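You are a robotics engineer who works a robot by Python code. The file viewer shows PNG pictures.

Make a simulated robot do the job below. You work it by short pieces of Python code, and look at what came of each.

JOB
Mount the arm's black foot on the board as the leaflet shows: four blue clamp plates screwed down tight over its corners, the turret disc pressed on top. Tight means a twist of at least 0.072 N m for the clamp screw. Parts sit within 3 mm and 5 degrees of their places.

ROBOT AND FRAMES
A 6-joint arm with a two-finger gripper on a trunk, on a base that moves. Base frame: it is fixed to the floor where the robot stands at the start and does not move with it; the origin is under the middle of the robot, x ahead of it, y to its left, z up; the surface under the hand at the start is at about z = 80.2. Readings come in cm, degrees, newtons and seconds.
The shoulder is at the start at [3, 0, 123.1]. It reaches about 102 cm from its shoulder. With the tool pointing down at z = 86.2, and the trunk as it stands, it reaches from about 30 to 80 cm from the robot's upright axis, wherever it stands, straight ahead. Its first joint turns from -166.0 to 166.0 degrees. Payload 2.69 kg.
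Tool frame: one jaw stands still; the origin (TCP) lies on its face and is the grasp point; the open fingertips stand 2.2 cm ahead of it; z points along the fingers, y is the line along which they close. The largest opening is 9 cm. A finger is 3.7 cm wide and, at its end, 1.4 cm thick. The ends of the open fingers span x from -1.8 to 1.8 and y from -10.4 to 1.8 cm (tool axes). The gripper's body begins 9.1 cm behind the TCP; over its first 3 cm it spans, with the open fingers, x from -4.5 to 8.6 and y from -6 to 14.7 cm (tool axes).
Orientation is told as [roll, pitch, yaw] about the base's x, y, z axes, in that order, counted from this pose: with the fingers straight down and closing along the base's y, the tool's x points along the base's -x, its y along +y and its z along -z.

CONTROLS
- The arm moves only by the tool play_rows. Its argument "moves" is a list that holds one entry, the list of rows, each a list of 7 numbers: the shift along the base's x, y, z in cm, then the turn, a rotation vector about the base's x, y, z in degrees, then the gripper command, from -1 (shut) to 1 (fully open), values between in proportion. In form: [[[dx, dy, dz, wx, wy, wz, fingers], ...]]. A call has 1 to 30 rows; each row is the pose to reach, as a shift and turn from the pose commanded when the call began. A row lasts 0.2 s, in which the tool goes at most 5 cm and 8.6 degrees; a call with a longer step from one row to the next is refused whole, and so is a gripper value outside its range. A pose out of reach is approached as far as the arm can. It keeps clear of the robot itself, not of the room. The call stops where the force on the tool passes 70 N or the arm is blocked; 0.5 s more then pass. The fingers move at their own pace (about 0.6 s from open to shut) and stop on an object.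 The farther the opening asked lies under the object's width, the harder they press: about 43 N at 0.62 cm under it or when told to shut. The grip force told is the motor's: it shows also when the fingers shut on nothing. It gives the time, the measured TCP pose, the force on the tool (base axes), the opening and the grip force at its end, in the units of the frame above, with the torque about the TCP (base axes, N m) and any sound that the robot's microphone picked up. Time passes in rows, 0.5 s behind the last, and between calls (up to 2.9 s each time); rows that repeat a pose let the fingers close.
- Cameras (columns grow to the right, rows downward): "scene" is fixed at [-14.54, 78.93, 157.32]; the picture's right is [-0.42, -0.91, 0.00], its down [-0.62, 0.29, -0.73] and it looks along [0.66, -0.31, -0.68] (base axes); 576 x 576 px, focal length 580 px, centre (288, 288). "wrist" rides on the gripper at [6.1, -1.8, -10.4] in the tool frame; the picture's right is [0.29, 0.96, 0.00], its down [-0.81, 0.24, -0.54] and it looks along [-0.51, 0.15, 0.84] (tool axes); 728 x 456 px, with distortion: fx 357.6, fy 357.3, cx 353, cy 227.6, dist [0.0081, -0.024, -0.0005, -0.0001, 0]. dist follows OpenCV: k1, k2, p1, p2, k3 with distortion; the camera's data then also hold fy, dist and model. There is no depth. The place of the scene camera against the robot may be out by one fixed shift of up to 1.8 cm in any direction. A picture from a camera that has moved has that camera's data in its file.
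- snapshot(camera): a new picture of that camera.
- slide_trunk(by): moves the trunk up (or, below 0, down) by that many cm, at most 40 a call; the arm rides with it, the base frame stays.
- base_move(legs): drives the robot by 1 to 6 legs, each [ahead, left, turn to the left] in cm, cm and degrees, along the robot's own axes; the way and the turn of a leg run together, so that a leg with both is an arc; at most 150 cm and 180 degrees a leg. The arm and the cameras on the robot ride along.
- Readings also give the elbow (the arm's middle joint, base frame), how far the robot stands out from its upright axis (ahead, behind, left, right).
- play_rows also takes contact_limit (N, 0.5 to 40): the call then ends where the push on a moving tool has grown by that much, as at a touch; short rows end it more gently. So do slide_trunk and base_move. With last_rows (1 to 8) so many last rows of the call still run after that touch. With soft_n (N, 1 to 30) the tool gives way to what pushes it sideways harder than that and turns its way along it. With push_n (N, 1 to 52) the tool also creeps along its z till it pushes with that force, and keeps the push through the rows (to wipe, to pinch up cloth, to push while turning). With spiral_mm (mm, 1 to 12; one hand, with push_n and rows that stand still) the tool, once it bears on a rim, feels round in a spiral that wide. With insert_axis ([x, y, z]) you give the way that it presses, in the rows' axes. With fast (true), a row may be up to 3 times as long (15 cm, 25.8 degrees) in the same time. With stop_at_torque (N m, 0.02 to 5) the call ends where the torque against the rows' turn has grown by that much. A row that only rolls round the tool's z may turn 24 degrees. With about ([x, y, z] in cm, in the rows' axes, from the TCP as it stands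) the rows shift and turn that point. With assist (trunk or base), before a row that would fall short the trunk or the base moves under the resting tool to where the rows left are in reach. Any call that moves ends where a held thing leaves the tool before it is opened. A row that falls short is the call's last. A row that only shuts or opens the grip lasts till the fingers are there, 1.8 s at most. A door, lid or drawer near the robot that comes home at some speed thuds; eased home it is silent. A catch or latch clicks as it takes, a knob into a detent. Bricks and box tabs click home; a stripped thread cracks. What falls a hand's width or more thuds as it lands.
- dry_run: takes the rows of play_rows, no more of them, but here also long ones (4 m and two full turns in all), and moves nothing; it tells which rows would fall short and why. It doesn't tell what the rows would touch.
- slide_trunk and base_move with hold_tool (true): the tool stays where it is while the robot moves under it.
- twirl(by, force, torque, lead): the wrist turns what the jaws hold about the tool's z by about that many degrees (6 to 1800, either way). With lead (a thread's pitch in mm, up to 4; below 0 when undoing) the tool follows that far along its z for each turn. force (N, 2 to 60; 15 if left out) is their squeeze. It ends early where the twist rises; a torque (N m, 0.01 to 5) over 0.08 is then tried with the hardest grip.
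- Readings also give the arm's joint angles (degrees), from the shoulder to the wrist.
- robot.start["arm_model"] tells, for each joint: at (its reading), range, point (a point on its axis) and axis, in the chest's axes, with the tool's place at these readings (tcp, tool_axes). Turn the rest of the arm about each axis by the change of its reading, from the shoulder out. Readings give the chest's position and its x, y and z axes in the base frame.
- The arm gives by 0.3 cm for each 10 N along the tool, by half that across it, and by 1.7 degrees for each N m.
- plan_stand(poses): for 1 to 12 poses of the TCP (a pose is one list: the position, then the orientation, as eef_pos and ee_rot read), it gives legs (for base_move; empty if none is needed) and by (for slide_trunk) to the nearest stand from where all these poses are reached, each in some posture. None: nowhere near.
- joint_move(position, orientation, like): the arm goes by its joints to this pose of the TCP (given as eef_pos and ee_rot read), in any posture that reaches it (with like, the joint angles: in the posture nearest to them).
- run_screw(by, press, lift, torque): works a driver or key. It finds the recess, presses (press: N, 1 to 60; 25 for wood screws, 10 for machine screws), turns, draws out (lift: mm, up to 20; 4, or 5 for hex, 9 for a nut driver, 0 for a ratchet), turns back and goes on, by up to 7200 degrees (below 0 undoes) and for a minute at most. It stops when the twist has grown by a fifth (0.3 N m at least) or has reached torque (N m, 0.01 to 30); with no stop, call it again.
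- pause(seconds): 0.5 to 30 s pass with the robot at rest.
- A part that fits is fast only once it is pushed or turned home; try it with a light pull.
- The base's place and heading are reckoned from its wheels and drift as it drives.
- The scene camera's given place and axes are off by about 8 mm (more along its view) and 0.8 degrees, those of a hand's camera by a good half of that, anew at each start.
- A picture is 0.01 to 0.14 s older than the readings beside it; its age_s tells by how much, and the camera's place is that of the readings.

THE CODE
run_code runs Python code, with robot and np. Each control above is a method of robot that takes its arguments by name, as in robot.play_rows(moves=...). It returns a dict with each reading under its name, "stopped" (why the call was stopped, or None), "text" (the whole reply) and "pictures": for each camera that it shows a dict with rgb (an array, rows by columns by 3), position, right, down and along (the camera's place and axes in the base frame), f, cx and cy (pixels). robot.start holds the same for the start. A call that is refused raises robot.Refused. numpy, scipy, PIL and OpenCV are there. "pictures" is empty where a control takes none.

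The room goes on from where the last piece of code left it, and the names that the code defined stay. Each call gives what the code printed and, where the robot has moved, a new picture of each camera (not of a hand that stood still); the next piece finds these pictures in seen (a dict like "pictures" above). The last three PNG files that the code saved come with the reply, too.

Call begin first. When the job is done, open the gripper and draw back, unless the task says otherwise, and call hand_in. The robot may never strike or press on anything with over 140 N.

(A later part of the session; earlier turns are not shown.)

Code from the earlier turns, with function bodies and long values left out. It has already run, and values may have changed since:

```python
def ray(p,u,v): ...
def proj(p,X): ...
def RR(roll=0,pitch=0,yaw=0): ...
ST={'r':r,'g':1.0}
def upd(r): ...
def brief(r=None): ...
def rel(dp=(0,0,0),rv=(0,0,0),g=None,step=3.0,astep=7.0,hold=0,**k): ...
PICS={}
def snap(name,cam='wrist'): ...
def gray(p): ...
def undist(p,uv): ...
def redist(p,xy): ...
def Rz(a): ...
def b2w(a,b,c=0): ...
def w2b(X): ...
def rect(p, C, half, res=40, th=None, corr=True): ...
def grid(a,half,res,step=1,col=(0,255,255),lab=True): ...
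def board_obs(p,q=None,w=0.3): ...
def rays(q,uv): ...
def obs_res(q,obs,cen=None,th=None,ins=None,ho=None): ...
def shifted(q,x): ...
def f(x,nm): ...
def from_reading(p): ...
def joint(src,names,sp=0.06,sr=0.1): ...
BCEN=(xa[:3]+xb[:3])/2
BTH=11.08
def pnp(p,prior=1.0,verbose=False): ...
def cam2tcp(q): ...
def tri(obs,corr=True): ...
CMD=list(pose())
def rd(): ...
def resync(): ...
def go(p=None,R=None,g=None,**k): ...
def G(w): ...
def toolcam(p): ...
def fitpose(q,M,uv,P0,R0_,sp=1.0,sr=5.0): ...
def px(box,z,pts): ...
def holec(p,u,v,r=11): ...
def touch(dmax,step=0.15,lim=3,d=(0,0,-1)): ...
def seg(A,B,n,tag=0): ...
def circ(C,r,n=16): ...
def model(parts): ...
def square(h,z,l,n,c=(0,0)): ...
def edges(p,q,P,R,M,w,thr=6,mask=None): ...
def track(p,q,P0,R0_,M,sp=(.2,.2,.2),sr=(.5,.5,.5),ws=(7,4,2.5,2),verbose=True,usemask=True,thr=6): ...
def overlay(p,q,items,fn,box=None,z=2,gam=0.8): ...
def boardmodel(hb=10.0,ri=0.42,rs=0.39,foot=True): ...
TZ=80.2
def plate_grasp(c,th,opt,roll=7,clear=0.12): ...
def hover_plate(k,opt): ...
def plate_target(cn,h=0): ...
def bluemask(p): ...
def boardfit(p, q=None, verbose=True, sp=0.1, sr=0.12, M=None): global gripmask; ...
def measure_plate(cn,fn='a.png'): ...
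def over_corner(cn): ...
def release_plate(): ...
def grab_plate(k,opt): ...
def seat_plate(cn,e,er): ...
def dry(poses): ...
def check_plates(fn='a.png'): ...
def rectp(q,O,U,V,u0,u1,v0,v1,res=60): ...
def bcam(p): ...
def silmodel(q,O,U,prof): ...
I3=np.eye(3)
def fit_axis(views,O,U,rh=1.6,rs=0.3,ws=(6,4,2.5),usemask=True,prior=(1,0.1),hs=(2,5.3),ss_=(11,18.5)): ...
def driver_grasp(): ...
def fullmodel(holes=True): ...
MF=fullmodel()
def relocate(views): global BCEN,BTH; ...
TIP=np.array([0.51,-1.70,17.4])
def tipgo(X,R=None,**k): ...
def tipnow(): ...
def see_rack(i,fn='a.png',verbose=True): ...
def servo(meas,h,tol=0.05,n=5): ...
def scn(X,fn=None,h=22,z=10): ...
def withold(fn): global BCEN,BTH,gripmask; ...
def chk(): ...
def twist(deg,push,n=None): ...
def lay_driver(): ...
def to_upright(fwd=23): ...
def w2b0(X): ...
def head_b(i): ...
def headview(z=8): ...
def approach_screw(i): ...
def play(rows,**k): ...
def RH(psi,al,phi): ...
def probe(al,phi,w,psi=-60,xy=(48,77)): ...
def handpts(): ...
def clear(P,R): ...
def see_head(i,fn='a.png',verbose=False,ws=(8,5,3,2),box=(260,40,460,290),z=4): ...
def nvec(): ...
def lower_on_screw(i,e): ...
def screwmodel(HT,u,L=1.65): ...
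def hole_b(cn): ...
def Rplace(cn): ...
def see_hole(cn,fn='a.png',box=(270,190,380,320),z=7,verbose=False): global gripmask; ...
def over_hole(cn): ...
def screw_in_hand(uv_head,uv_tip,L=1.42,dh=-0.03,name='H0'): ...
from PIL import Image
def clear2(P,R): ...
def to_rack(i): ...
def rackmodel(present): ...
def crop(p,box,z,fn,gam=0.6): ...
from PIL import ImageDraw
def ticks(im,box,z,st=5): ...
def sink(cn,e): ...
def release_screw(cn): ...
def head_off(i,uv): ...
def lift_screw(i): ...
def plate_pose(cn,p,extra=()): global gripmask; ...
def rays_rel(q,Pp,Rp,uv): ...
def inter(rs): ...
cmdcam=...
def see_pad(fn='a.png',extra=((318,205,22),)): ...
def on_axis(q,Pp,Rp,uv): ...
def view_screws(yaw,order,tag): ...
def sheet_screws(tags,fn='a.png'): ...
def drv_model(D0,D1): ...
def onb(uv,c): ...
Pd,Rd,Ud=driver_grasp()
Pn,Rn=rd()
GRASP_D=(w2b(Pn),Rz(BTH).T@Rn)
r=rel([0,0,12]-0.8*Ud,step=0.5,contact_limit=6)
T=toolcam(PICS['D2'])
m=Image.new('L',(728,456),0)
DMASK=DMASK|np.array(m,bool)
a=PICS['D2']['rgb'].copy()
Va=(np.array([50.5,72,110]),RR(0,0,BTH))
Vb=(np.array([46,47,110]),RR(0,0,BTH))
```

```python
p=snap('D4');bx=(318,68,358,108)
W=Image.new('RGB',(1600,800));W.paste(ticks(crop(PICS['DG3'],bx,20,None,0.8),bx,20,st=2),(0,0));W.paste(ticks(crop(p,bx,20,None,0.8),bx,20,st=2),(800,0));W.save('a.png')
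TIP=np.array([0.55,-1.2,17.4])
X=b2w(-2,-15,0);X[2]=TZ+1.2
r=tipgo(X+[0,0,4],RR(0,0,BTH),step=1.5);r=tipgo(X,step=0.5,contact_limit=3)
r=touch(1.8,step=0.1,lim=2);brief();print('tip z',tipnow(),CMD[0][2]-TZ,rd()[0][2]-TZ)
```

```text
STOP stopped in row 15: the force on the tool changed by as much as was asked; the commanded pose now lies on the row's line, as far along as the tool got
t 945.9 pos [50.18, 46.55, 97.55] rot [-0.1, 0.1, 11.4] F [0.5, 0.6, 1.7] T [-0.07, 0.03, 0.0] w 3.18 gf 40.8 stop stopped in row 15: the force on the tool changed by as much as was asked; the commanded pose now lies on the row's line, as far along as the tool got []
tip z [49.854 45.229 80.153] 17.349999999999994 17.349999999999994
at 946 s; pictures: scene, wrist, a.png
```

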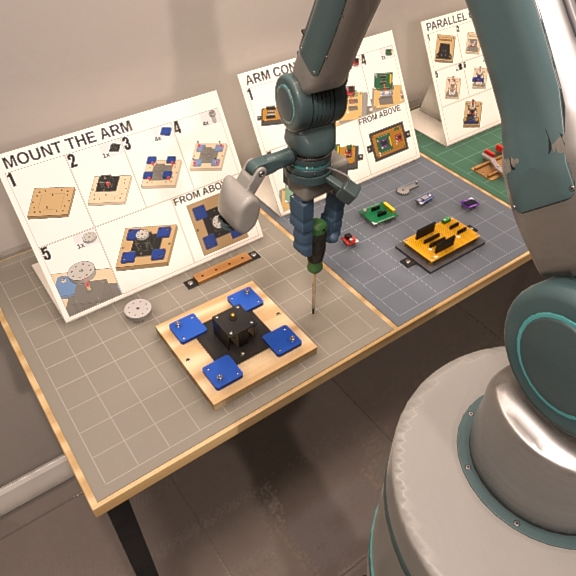

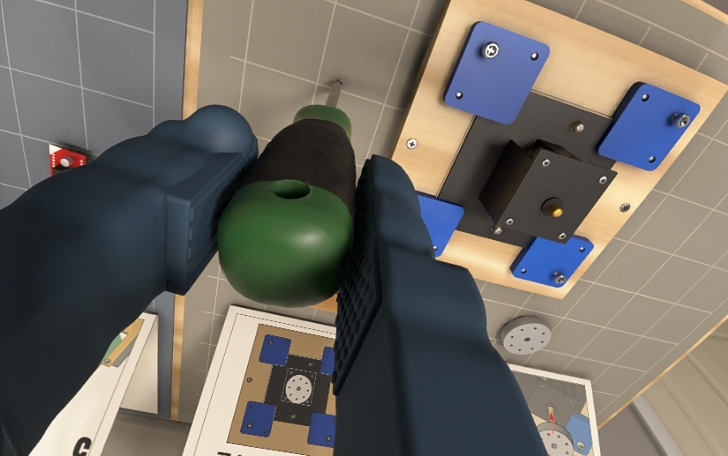

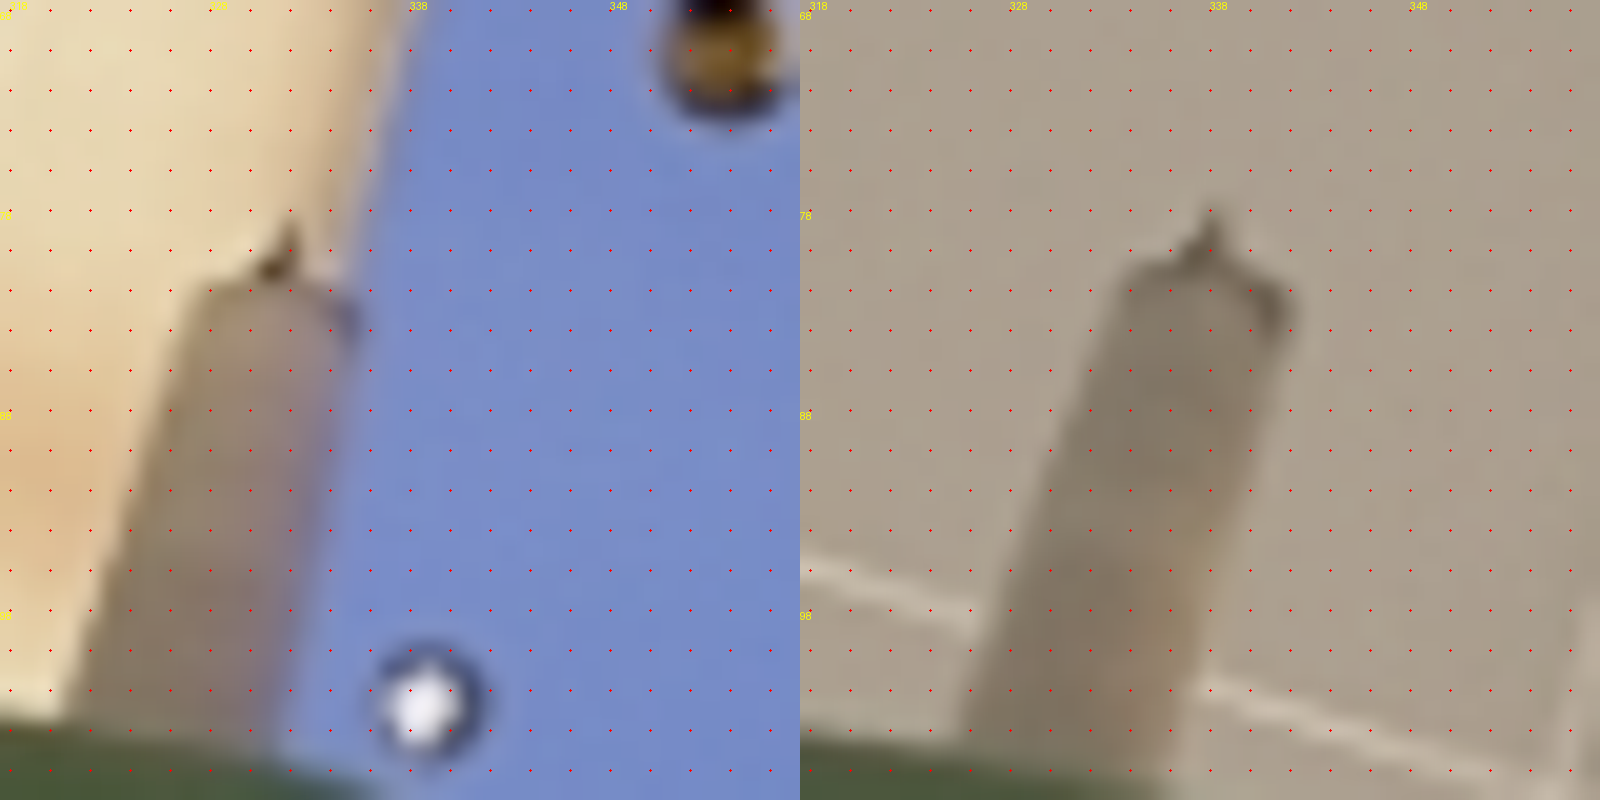

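```python
T=toolcam(PICS['D4']);o,d=ray(T,337.8,80.9);TIP=o+d*(17.37-o[2])/d[2];print(TIP)
HOFF={'FR':[-0.02,0.04],'FL':[-0.04,-0.02],'NL':[-0.04,-0.015],'NR':[-0.035,-0.02]}
HZ={k:0.79 for k in HOFF}
def headpos_b(cn):return np.array(hole_b(cn))+[*HOFF[cn],HZ[cn]]
def see_tip(cn,fn='a.png',box=(298,45,378,125),z=10):
    p=snap('tt');q=cmdcam(p)
    Pb,Rb=track(p,q,BCEN,Rz(BTH),MF,sp=(.25,.25,.12),sr=(.15,.15,.3),ws=(6,3,2),verbose=False)
    Pt,Rt=cam2tcp(q);e=Rb.T@(Pt+Rt@TIP-Pb)-headpos_b(cn)
    M=model([circ(tuple(headpos_b(cn)),0.42,16)])
    see_tip.im=overlay(p,q,[(Pb,Rb,MF),(Pb,Rb,M),(Pt+Rt@TIP,I3,model([circ((0,0,0),0.03,4)]))],fn,box,z,gam=0.7)
    print('tip-head',e,'n',len(track.last[0]));return e
def over_screw(cn,yaw=None,h=0.6):
    R=RR(0,0,BTH if yaw is None else yaw);X=b2w(*headpos_b(cn));t=tipnow()
    if np.linalg.norm((t-X)[:2])>1.5:
        go([CMD[0][0],CMD[0][1],90.0+17.4],step=1.5);tipgo([X[0],X[1],90.0],R,step=2,astep=7)
    r=tipgo(X+[0,0,1.5],R,step=0.8,contact_limit=3,hold=1)
    return servo(lambda:see_tip(cn),h,tol=0.05,n=5)
e=over_screw('FR');brief();print(ST['r']['joint angles'])
```

```text
[ 0.684 -1.298 17.37 ]
tip-head [-0.062  0.149  1.521] n 191
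tip-head [-0.087  0.085  0.575] n 190
tip-head [ 0.012 -0.02   0.618] n 189
t 953.3 pos [57.43, 56.15, 101.62] rot [0.3, -0.1, 11.4] F [-0.3, -1.1, -0.8] T [0.03, -0.04, -0.02] w 3.18 gf 40.4 stop None []
[-0.9, 41.1, 0.0, 97.6, 0.4, 41.0, 0.1]
at 953 s; pictures: scene, wrist, a.png
```

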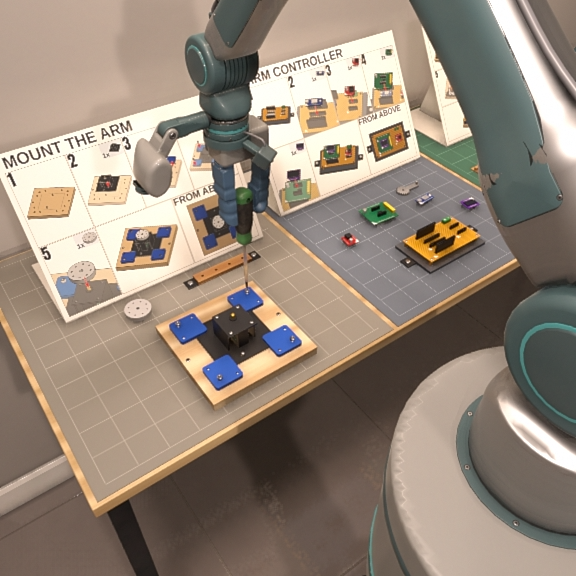

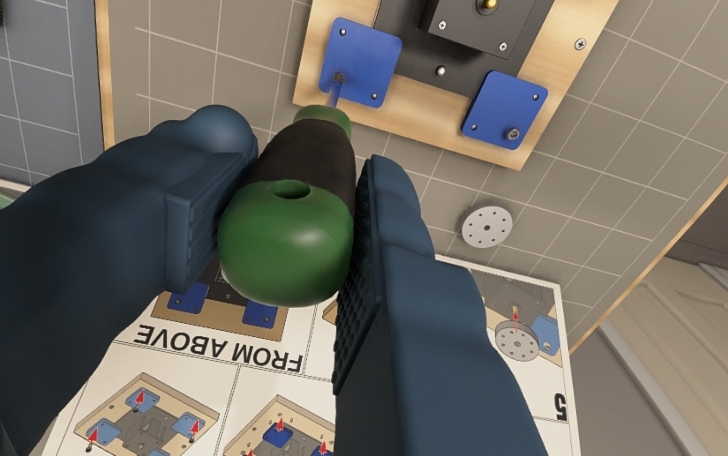

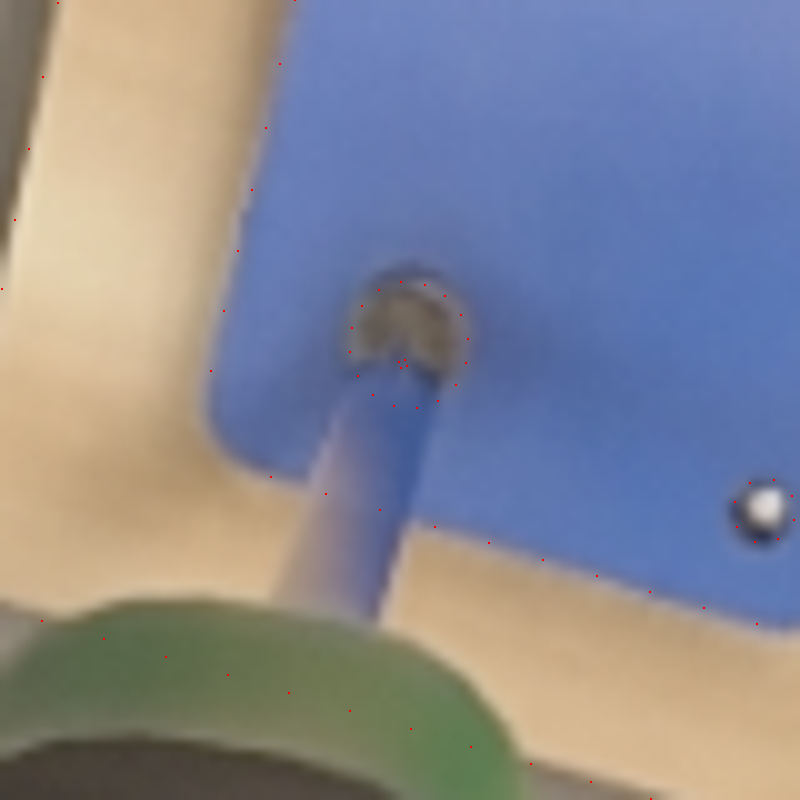

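```python
r=upd(robot.run_screw(by=720,press=10,lift=4,torque=0.11));resync();print(r['text'])
e=see_tip('FR')
```

```text
time_s: 1015.4
eef_pos: [57.07, 54.6, 100.74]
ee_rot: [5.0, -3.4, -57.8]
wrist_force: [0.3, -0.1, -1.7]
ft_torque: [-0.02, -0.05, 0.0]
grip_width: 3.18
grip_force: 40.2
joint angles: [-0.1, 38.9, 0.0, 104.3, -2.7, 30.8, 71.1]
elbow: [28.82, 49.8, 152.15]
trunk travel left (down, up): [-30.0, 24.0]
robot x, y, heading: [-1.96, 43.61, 11.3]
stands out: [74.8, 27.0, 27.0, 27.0]
chest position: [-1.56, 43.76, 123.12]
chest axes: [[0.9817, 0.1904, -0.0035], [-0.1904, 0.9817, 0.0001], [0.0034, 0.0005, 1.0]]
turned: 718.0
tip-head [ 0.21  -0.4   -0.083] n 99
at 1015 s; pictures: scene, wrist, a.png
```

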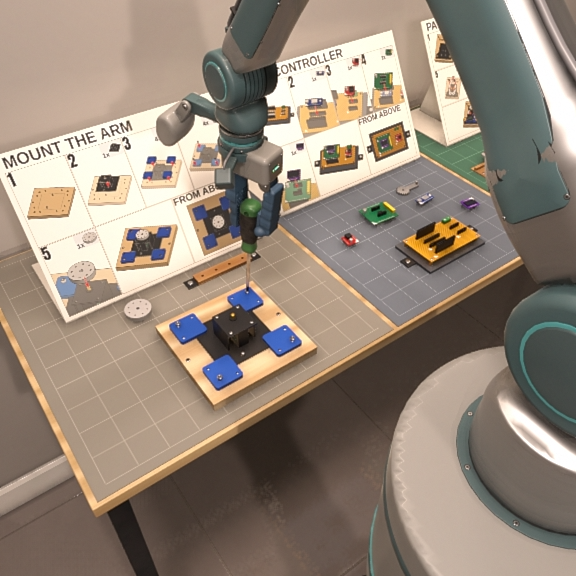

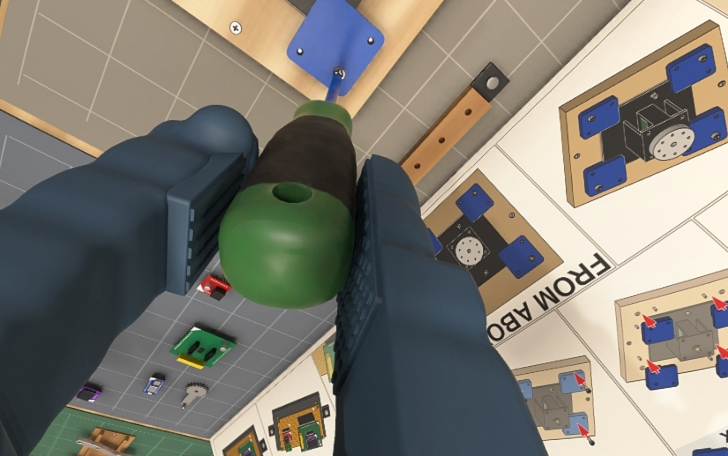

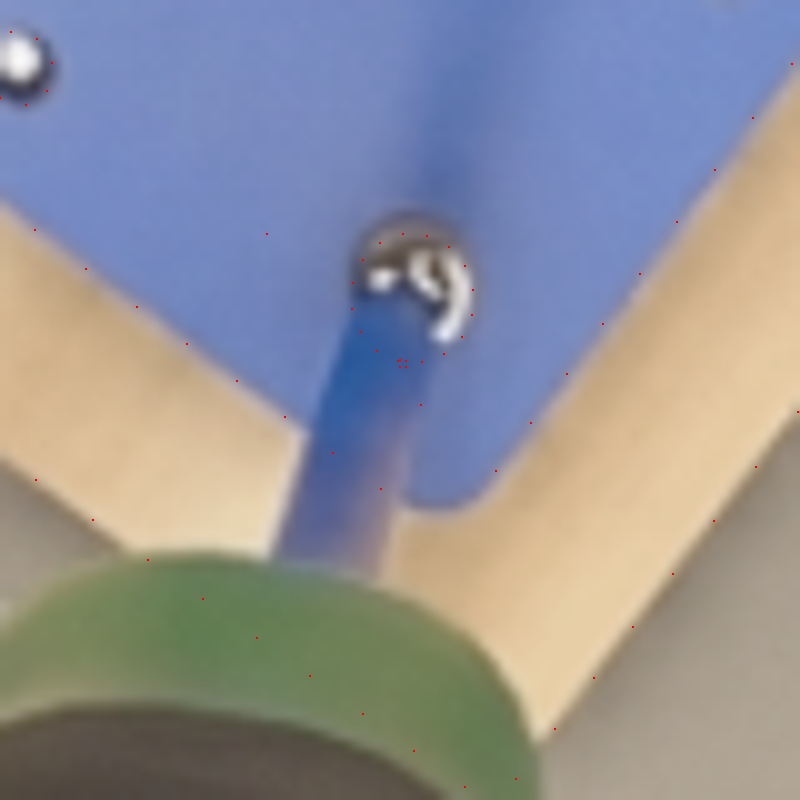

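```python
r=rel([0,0,1.5],step=0.3,contact_limit=4);brief()
X=b2w(*headpos_b('FR'))
r=tipgo(X+[0,0,2.5],RR(0,0,-57.8),step=0.5,astep=2);r=tipgo(X+[-1.0,-2,2.5],RR(0,0,BTH),step=0.5,astep=7,hold=2)
p=snap('D5');bx=(318,62,358,102)
W=Image.new('RGB',(1600,800));W.paste(ticks(crop(PICS['D4'],bx,20,None,0.8),bx,20,st=2),(0,0));W.paste(ticks(crop(p,bx,20,None,0.8),bx,20,st=2),(800,0));W.save('a.png')
s=snap('s1','scene');W=Image.new('RGB',(1600,800));bx=(228,278,268,318);W.paste(crop(PICS['Snow'],bx,20,None,0.8),(0,0));W.paste(crop(s,bx,20,None,0.8),(800,0));W.save('b.png')
```

```text
t 1016.9 pos [56.88, 54.69, 102.19] rot [4.9, -3.4, -57.8] F [0.5, -0.6, -0.6] T [0.02, 0.0, 0.0] w 3.18 gf 39.4 stop None []
at 1021 s; pictures: scene, wrist, a.png, b.png
```

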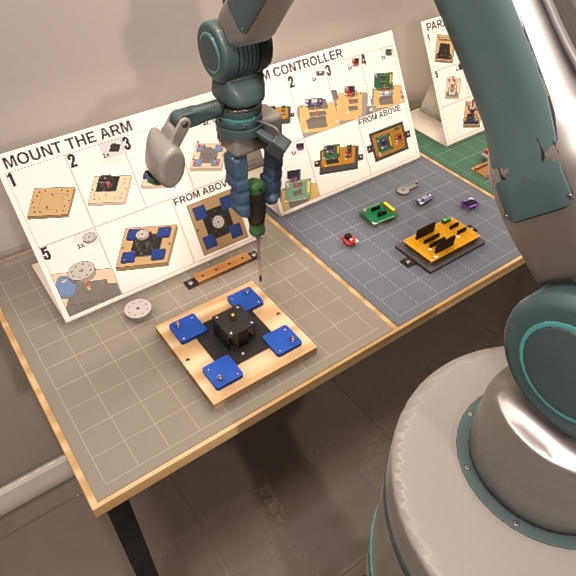

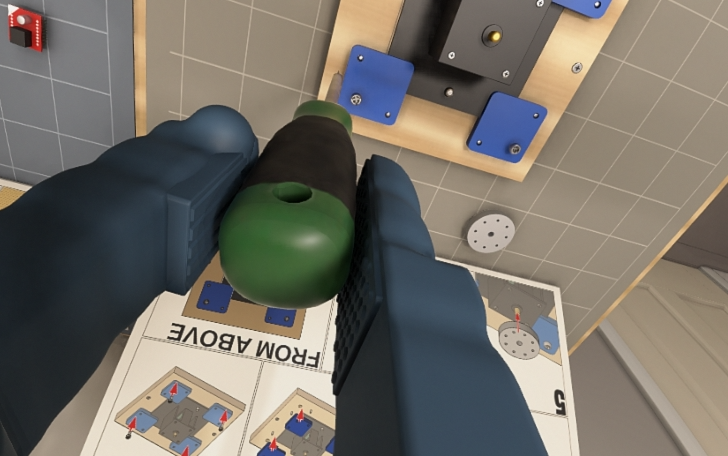

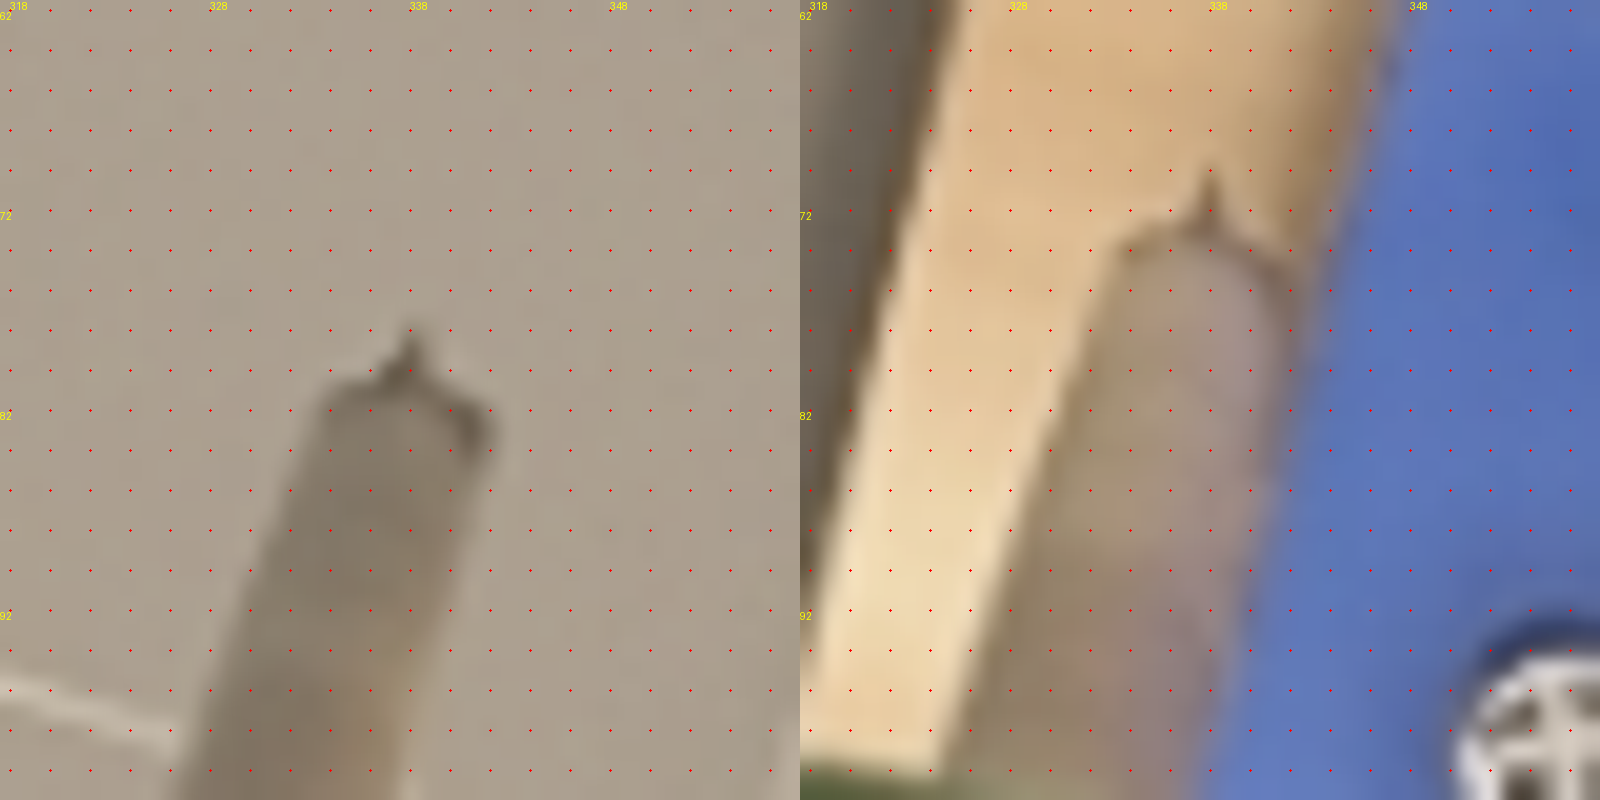

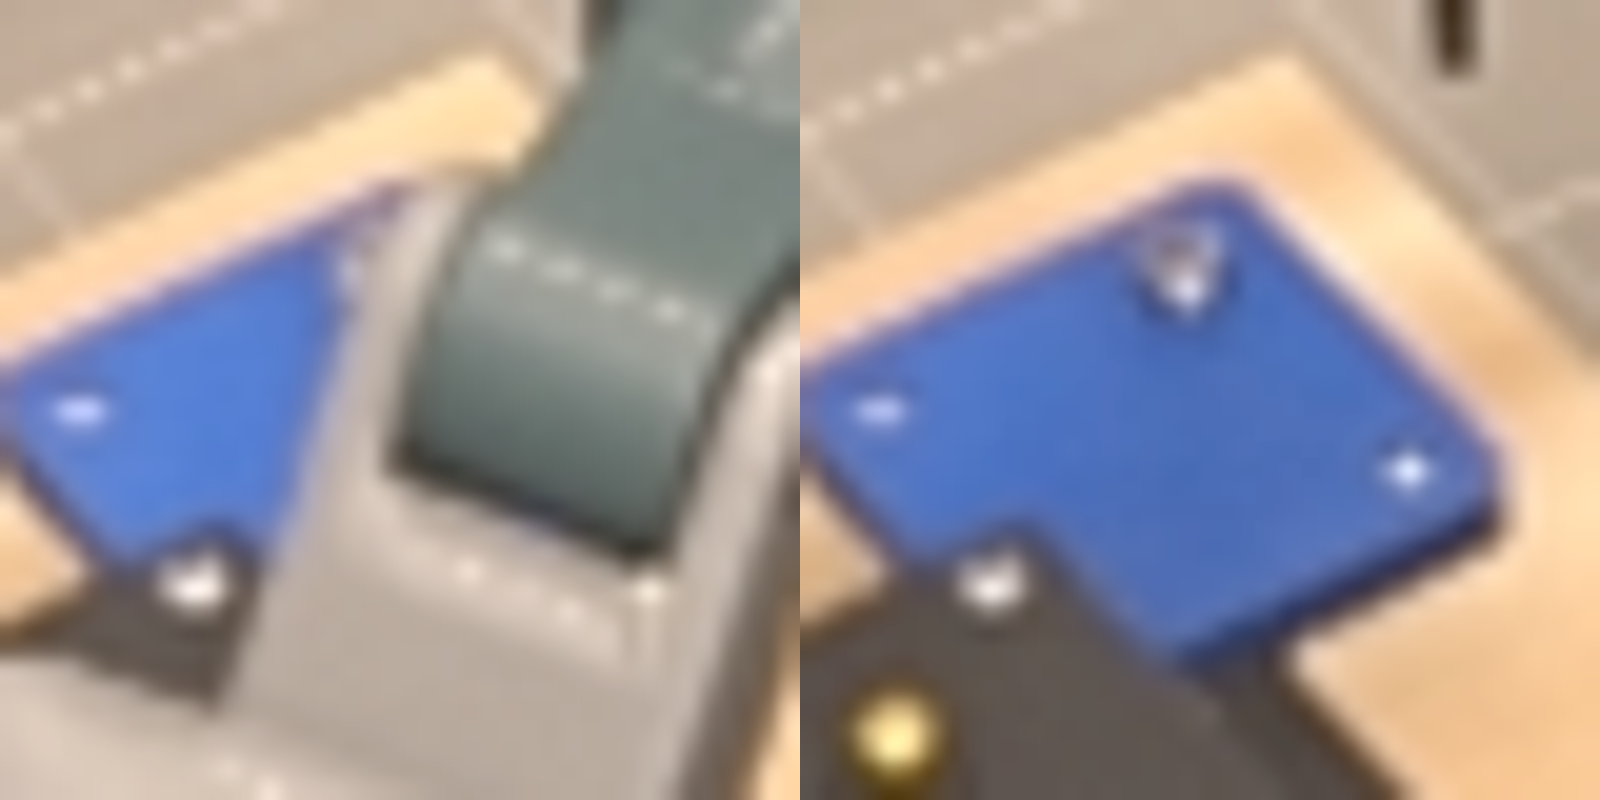

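```python
def set_tip(u,v,z=17.37):
    global TIP,DMASK
    T=toolcam(PICS['D4']);o,d=ray(T,u,v);TIP=o+d*(z-o[2])/d[2];print('TIP',TIP)
    m=Image.new('L',(728,456),0);ImageDraw.Draw(m).polygon([(u-9,v-9),(u+10,v-7),(u+8,v+22),(u+20,v+32),(362,150),(285,120),(u-42,v+20),(u-16,v+18)],fill=1)
    DMASK=DMASK0|np.array(m,bool)
DMASK0=DMASK.copy()
set_tip(337.6,73.4)
def slant(cns,fn='a.png',z=14,hs=(0,0.45,0.62,0.79)):
    p=snap('sl');q=cmdcam(p);Pb,Rb=track(p,q,BCEN,Rz(BTH),MF,sp=(.25,.25,.12),sr=(.15,.15,.3),ws=(6,3,2),verbose=True)
    W=Image.new('RGB',(30*z*len(cns),30*z))
    for i,cn in enumerate(cns):
        C=np.array(hole_b(cn));c=proj(q,Pb+Rb@(C+[0,0,.4]))[0];bx=(int(c[0])-15,int(c[1])-15,int(c[0])+15,int(c[1])+15)
        im=crop(p,bx,z,None,gam=0.75);d=ImageDraw.Draw(im)
        for h_,col in zip(hs,((255,0,0),(0,255,0),(255,255,0),(255,0,255))):
            u=proj(q,Pb+Rb@(C+[0,0,h_]))[0];x,y=(u-np.array(bx[:2])+.5)*z;d.ellipse([x-2,y-2,x+2,y+2],fill=col)
        o,dd=ray(q,*c);d.text((2,2),'%s %s dist %.0f ang %.0f'%(cn,bx[:2],np.linalg.norm(Pb+Rb@C-o),np.degrees(np.arccos(-dd[2]))),fill=(255,255,0));W.paste(im,(30*z*i,0))
    W.save(fn)
R=RR(25,0,BTH);X=b2w(0,-15,2.0)
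print(X-R@TIP,clear(X-R@TIP,R));dry([(X-R@TIP,R)])
r=tipgo(b2w(3,-15,4.0),step=1.5);r=tipgo(X,R,step=1.5,astep=4,hold=2);slant(['FR','NR'],z=24)
```

```text
TIP [ 1.148 -1.439 17.37 ]
[ 54.109  40.026 100.264] leaflet 27.2 tower 24.3 board+plates 23.5 disc 37.8 driver 18.4 mat 20.2
every row is in reach
track n 310 med 0.17 d [ 0.117  0.068 -0.017  0.276  0.214  0.042] sig [0.006 0.021 0.022 0.059 0.056 0.042]
at 1024 s; pictures: scene, wrist, a.png
```

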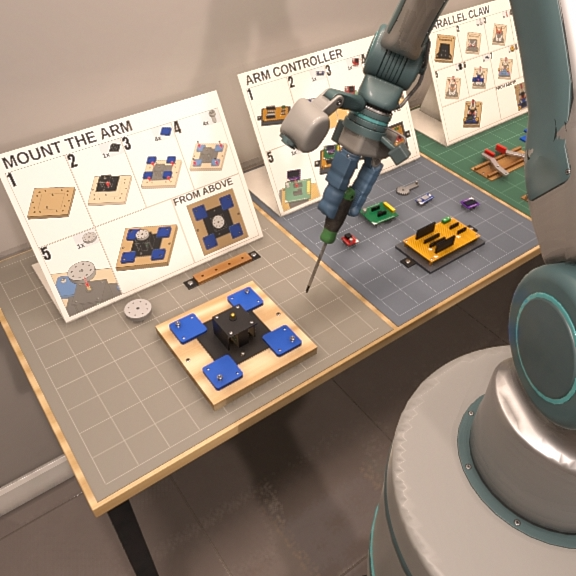

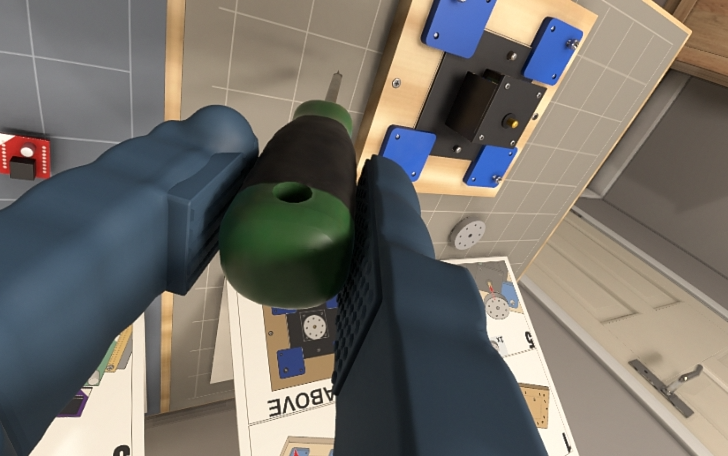

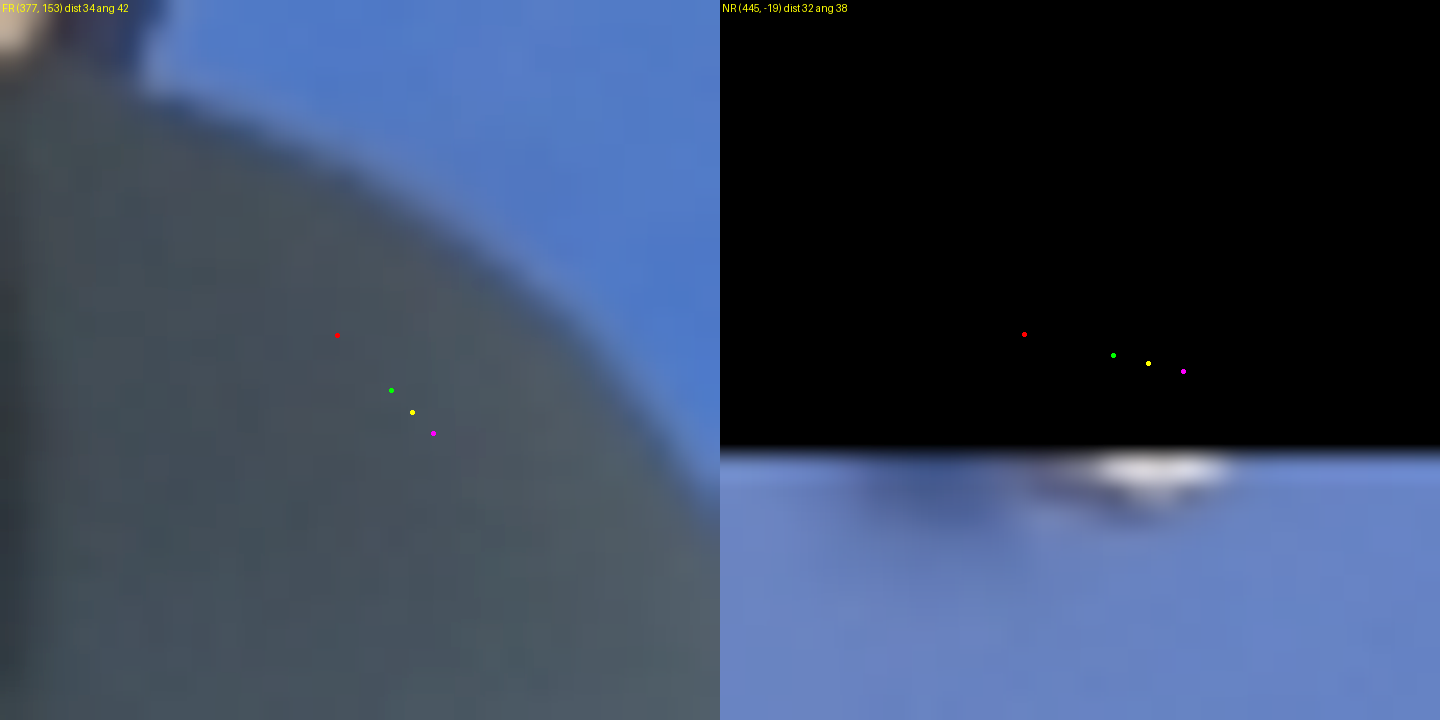

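```python
r=tipgo(b2w(-2.5,-19.5,0.8),step=1.5,hold=2,contact_limit=4);slant(['FR','NR'],z=24)
```

```text
track n 352 med 0.28 d [ 0.082 -0.123  0.032 -0.062  0.274  0.068] sig [0.006 0.021 0.016 0.054 0.056 0.042]
at 1027 s; pictures: scene, wrist, a.png
```

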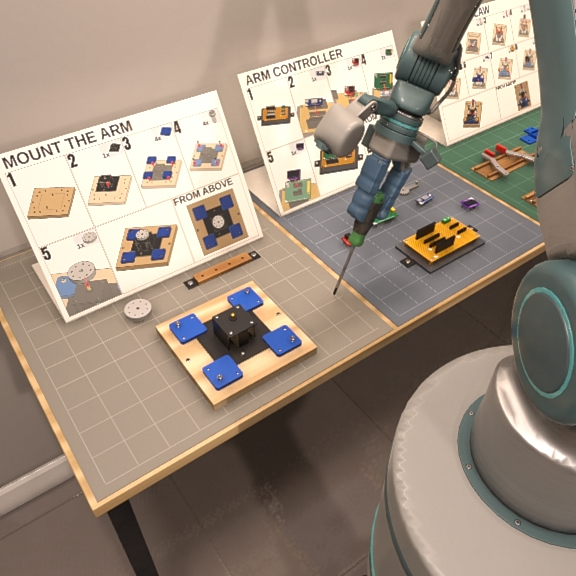

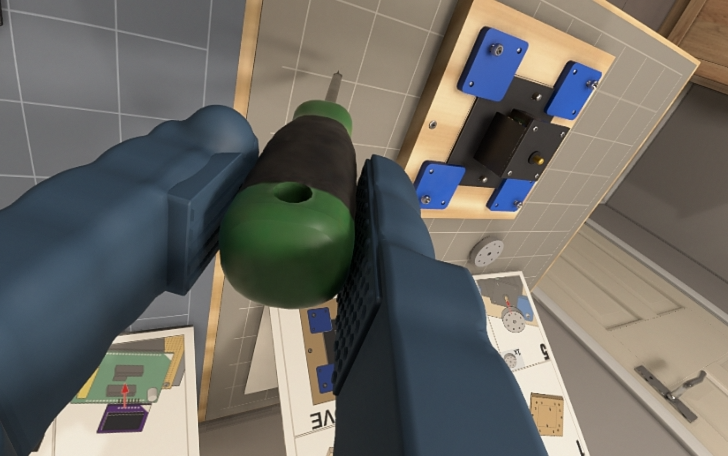

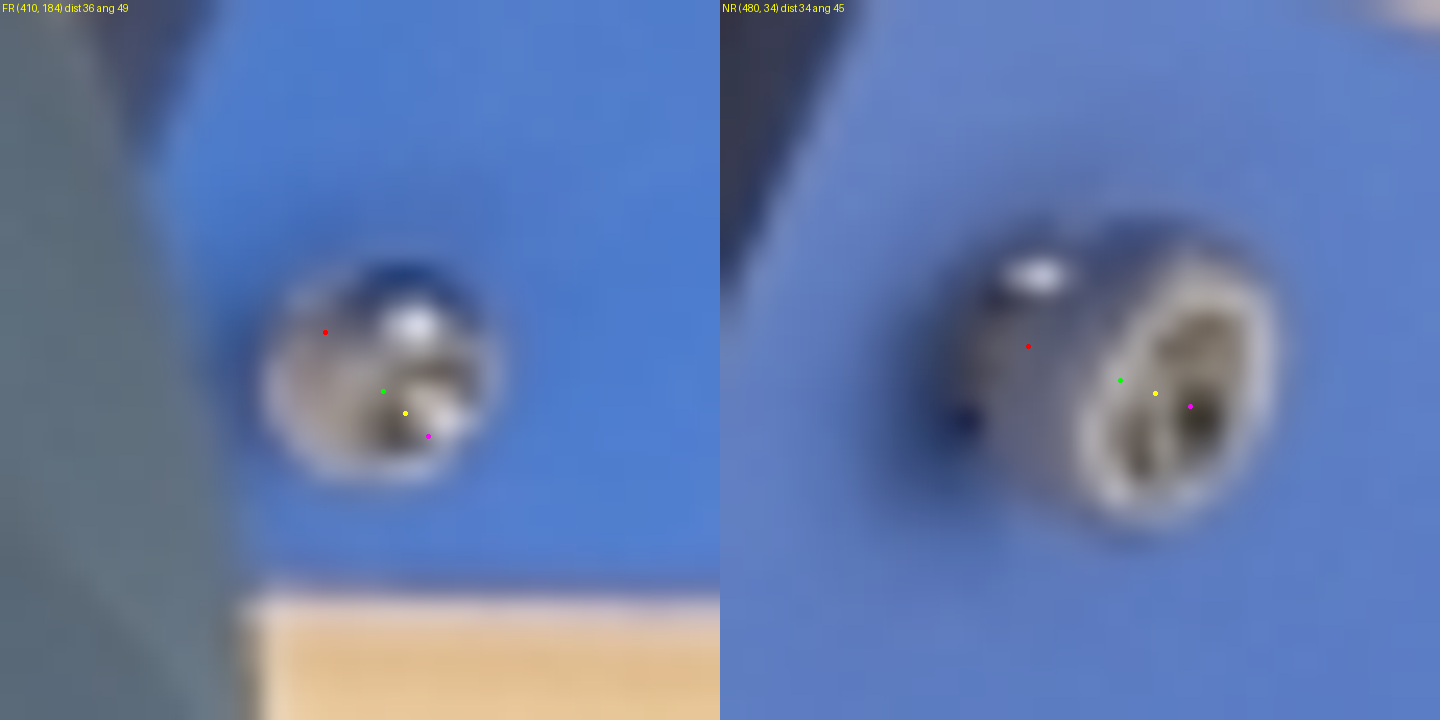

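```python
def find_tip(p=None,fn='b.png'):
    # follow the shaft's end by matching the green ferrule and showing a zoom
    p=snap('D5') if p is None else p
    c=proj(toolcam(p),TIP)[0];bx=(int(c[0])-20,int(c[1])-20,int(c[0])+20,int(c[1])+20)
    im=ticks(crop(p,bx,20,None,0.8),bx,20,st=2);d=ImageDraw.Draw(im);x,y=(c-np.array(bx[:2])+.5)*20;d.ellipse([x-4,y-4,x+4,y+4],outline=(0,255,0));im.save(fn)
R=RR(0,0,BTH)
r=tipgo(b2w(-2.5,-19.5,5),step=1.5);r=tipgo(b2w(11.5,-14,5),R,step=1.5,astep=4);r=tipgo(b2w(11.2,-1.5,5),step=1.5)
r=tipgo(b2w(11.2,-1.5,-1.0),step=0.7,contact_limit=3);brief()
A=Rz(BTH)[:,0]
r=rel(-A*1.0,step=0.1,contact_limit=3,hold=2);brief();print(w2b(tipnow()))
r=rel(-A*0.4,step=0.1,contact_limit=4,hold=3);brief();print(w2b(tipnow()));find_tip()
```

```text
t 1038.0 pos [60.88, 62.76, 98.29] rot [0.1, -0.2, 11.6] F [0.4, -1.0, -0.7] T [0.0, 0.0, -0.03] w 3.18 gf 40.1 stop None []
t 1040.6 pos [59.94, 62.69, 98.13] rot [0.0, -0.4, 11.6] F [1.4, 0.7, -1.8] T [0.13, -0.3, 0.0] w 3.18 gf 39.6 stop None [('mean force', [1.54, 0.29, -0.69])]
[10.359 -1.433 -1.161]
t 1042.2 pos [59.61, 62.72, 98.18] rot [0.1, -0.6, 11.7] F [1.9, -0.1, -2.2] T [0.15, -0.44, 0.06] w 3.18 gf 39.7 stop None [('mean force', [2.23, 0.51, -1.63])]
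[10.105 -1.309 -1.117]
at 1042 s; pictures: scene, wrist, b.png
```

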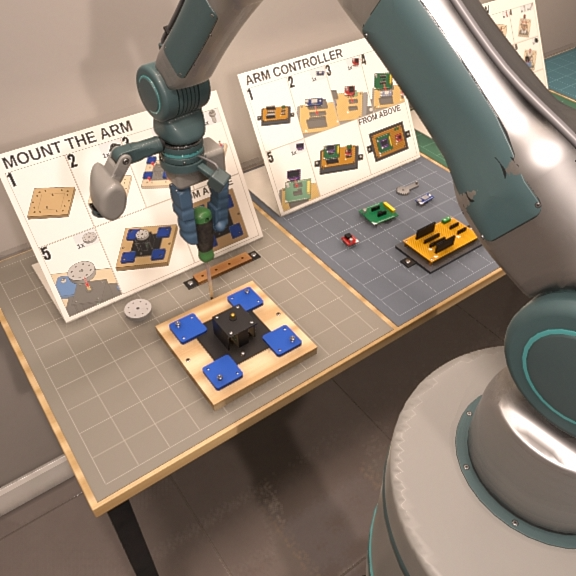

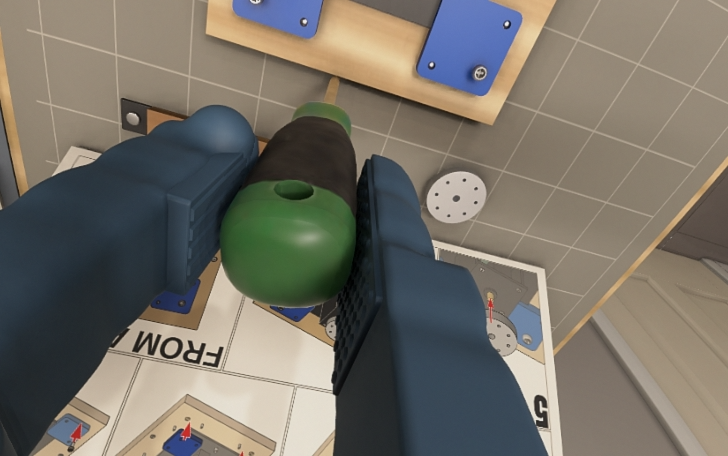

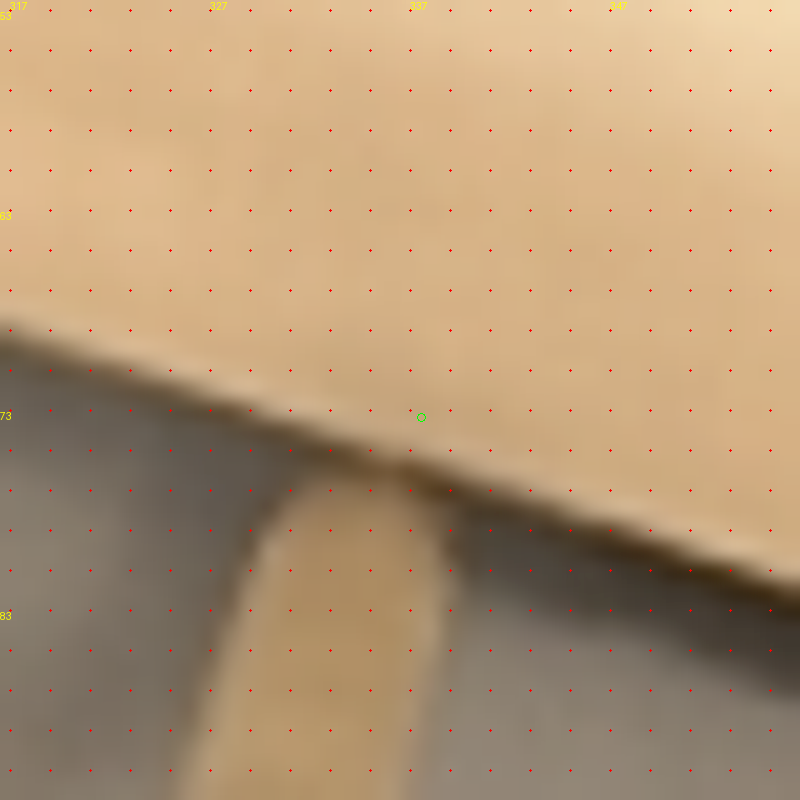

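```python
r=rel(-A*0.5,step=0.1,contact_limit=3,hold=3);brief()
r=rel(A*1.8,step=0.3,hold=2);brief();find_tip()
```

```text
t 1044.0 pos [59.14, 62.52, 98.26] rot [0.3, -0.7, 11.8] F [3.1, 1.5, -2.1] T [0.3, -0.47, 0.06] w 3.18 gf 39.5 stop None [('mean force', [2.97, 1.11, -1.36])]
t 1045.6 pos [60.85, 62.73, 98.31] rot [0.0, 0.2, 11.5] F [0.7, -0.5, -0.1] T [0.04, -0.02, 0.0] w 3.18 gf 39.8 stop None [('mean force', [0.05, -0.27, -0.95])]
at 1046 s; pictures: scene, wrist, b.png
```

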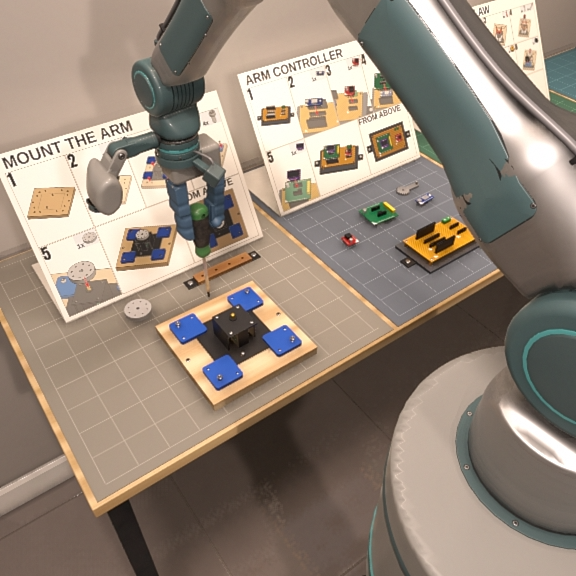

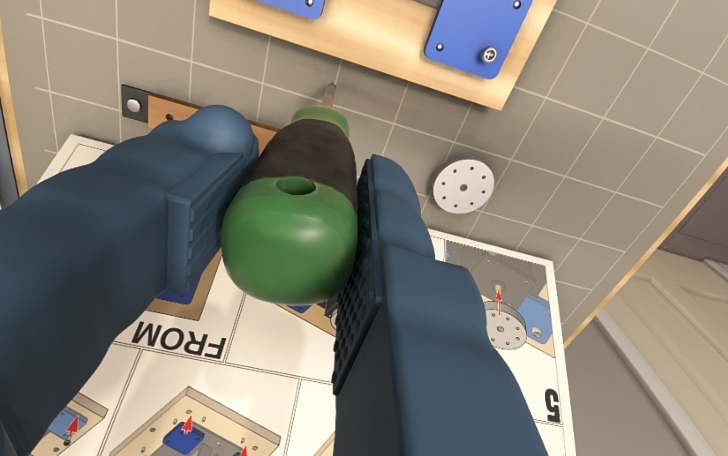

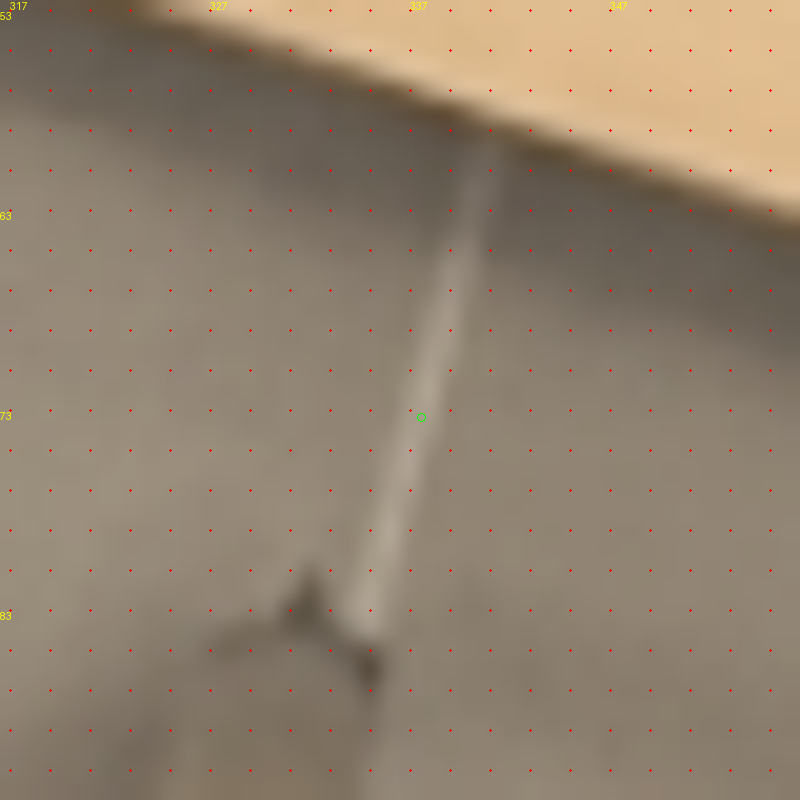

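```python
set_tip(331.6,84.0);HZ['FR']=0.63;HOFF['FR']=[0,0.0]
r=rel([0,0,4],step=1)
e=over_screw('FR');brief();see_tip.im.save('b.png')
r=upd(robot.run_screw(by=1800,press=10,lift=4,torque=0.11));resync();print(r['text'])
e=see_tip('FR')
```

```text
TIP [ 0.364 -1.658 17.37 ]
tip-head [-0.122  0.046  1.386] n 191
tip-head [0.031 0.031 0.737] n 191
t 1052.8 pos [57.13, 56.59, 101.56] rot [0.0, 0.2, 11.5] F [-0.4, -0.1, -0.9] T [0.04, 0.0, 0.0] w 3.18 gf 39.9 stop None []
time_s: 1109.7
eef_pos: [55.97, 55.09, 100.78]
ee_rot: [5.0, -3.3, -122.7]
wrist_force: [-0.8, 0.6, -0.7]
ft_torque: [0.05, -0.04, -0.04]
grip_width: 3.17
grip_force: 39.3
joint angles: [-2.7, 39.9, 0.0, 102.1, -9.9, 37.1, 144.2]
elbow: [29.17, 51.08, 151.82]
trunk travel left (down, up): [-30.0, 24.0]
robot x, y, heading: [-1.96, 43.61, 11.3]
stands out: [72.2, 27.0, 27.0, 27.0]
chest position: [-1.56, 43.72, 123.07]
chest axes: [[0.9817, 0.1904, -0.0034], [-0.1904, 0.9817, -0.0001], [0.0033, 0.0007, 1.0]]
turned: 384.0
tip-head [-1.399  0.143  0.01 ] n 107
at 1110 s; pictures: scene, wrist, b.png, a.png
```

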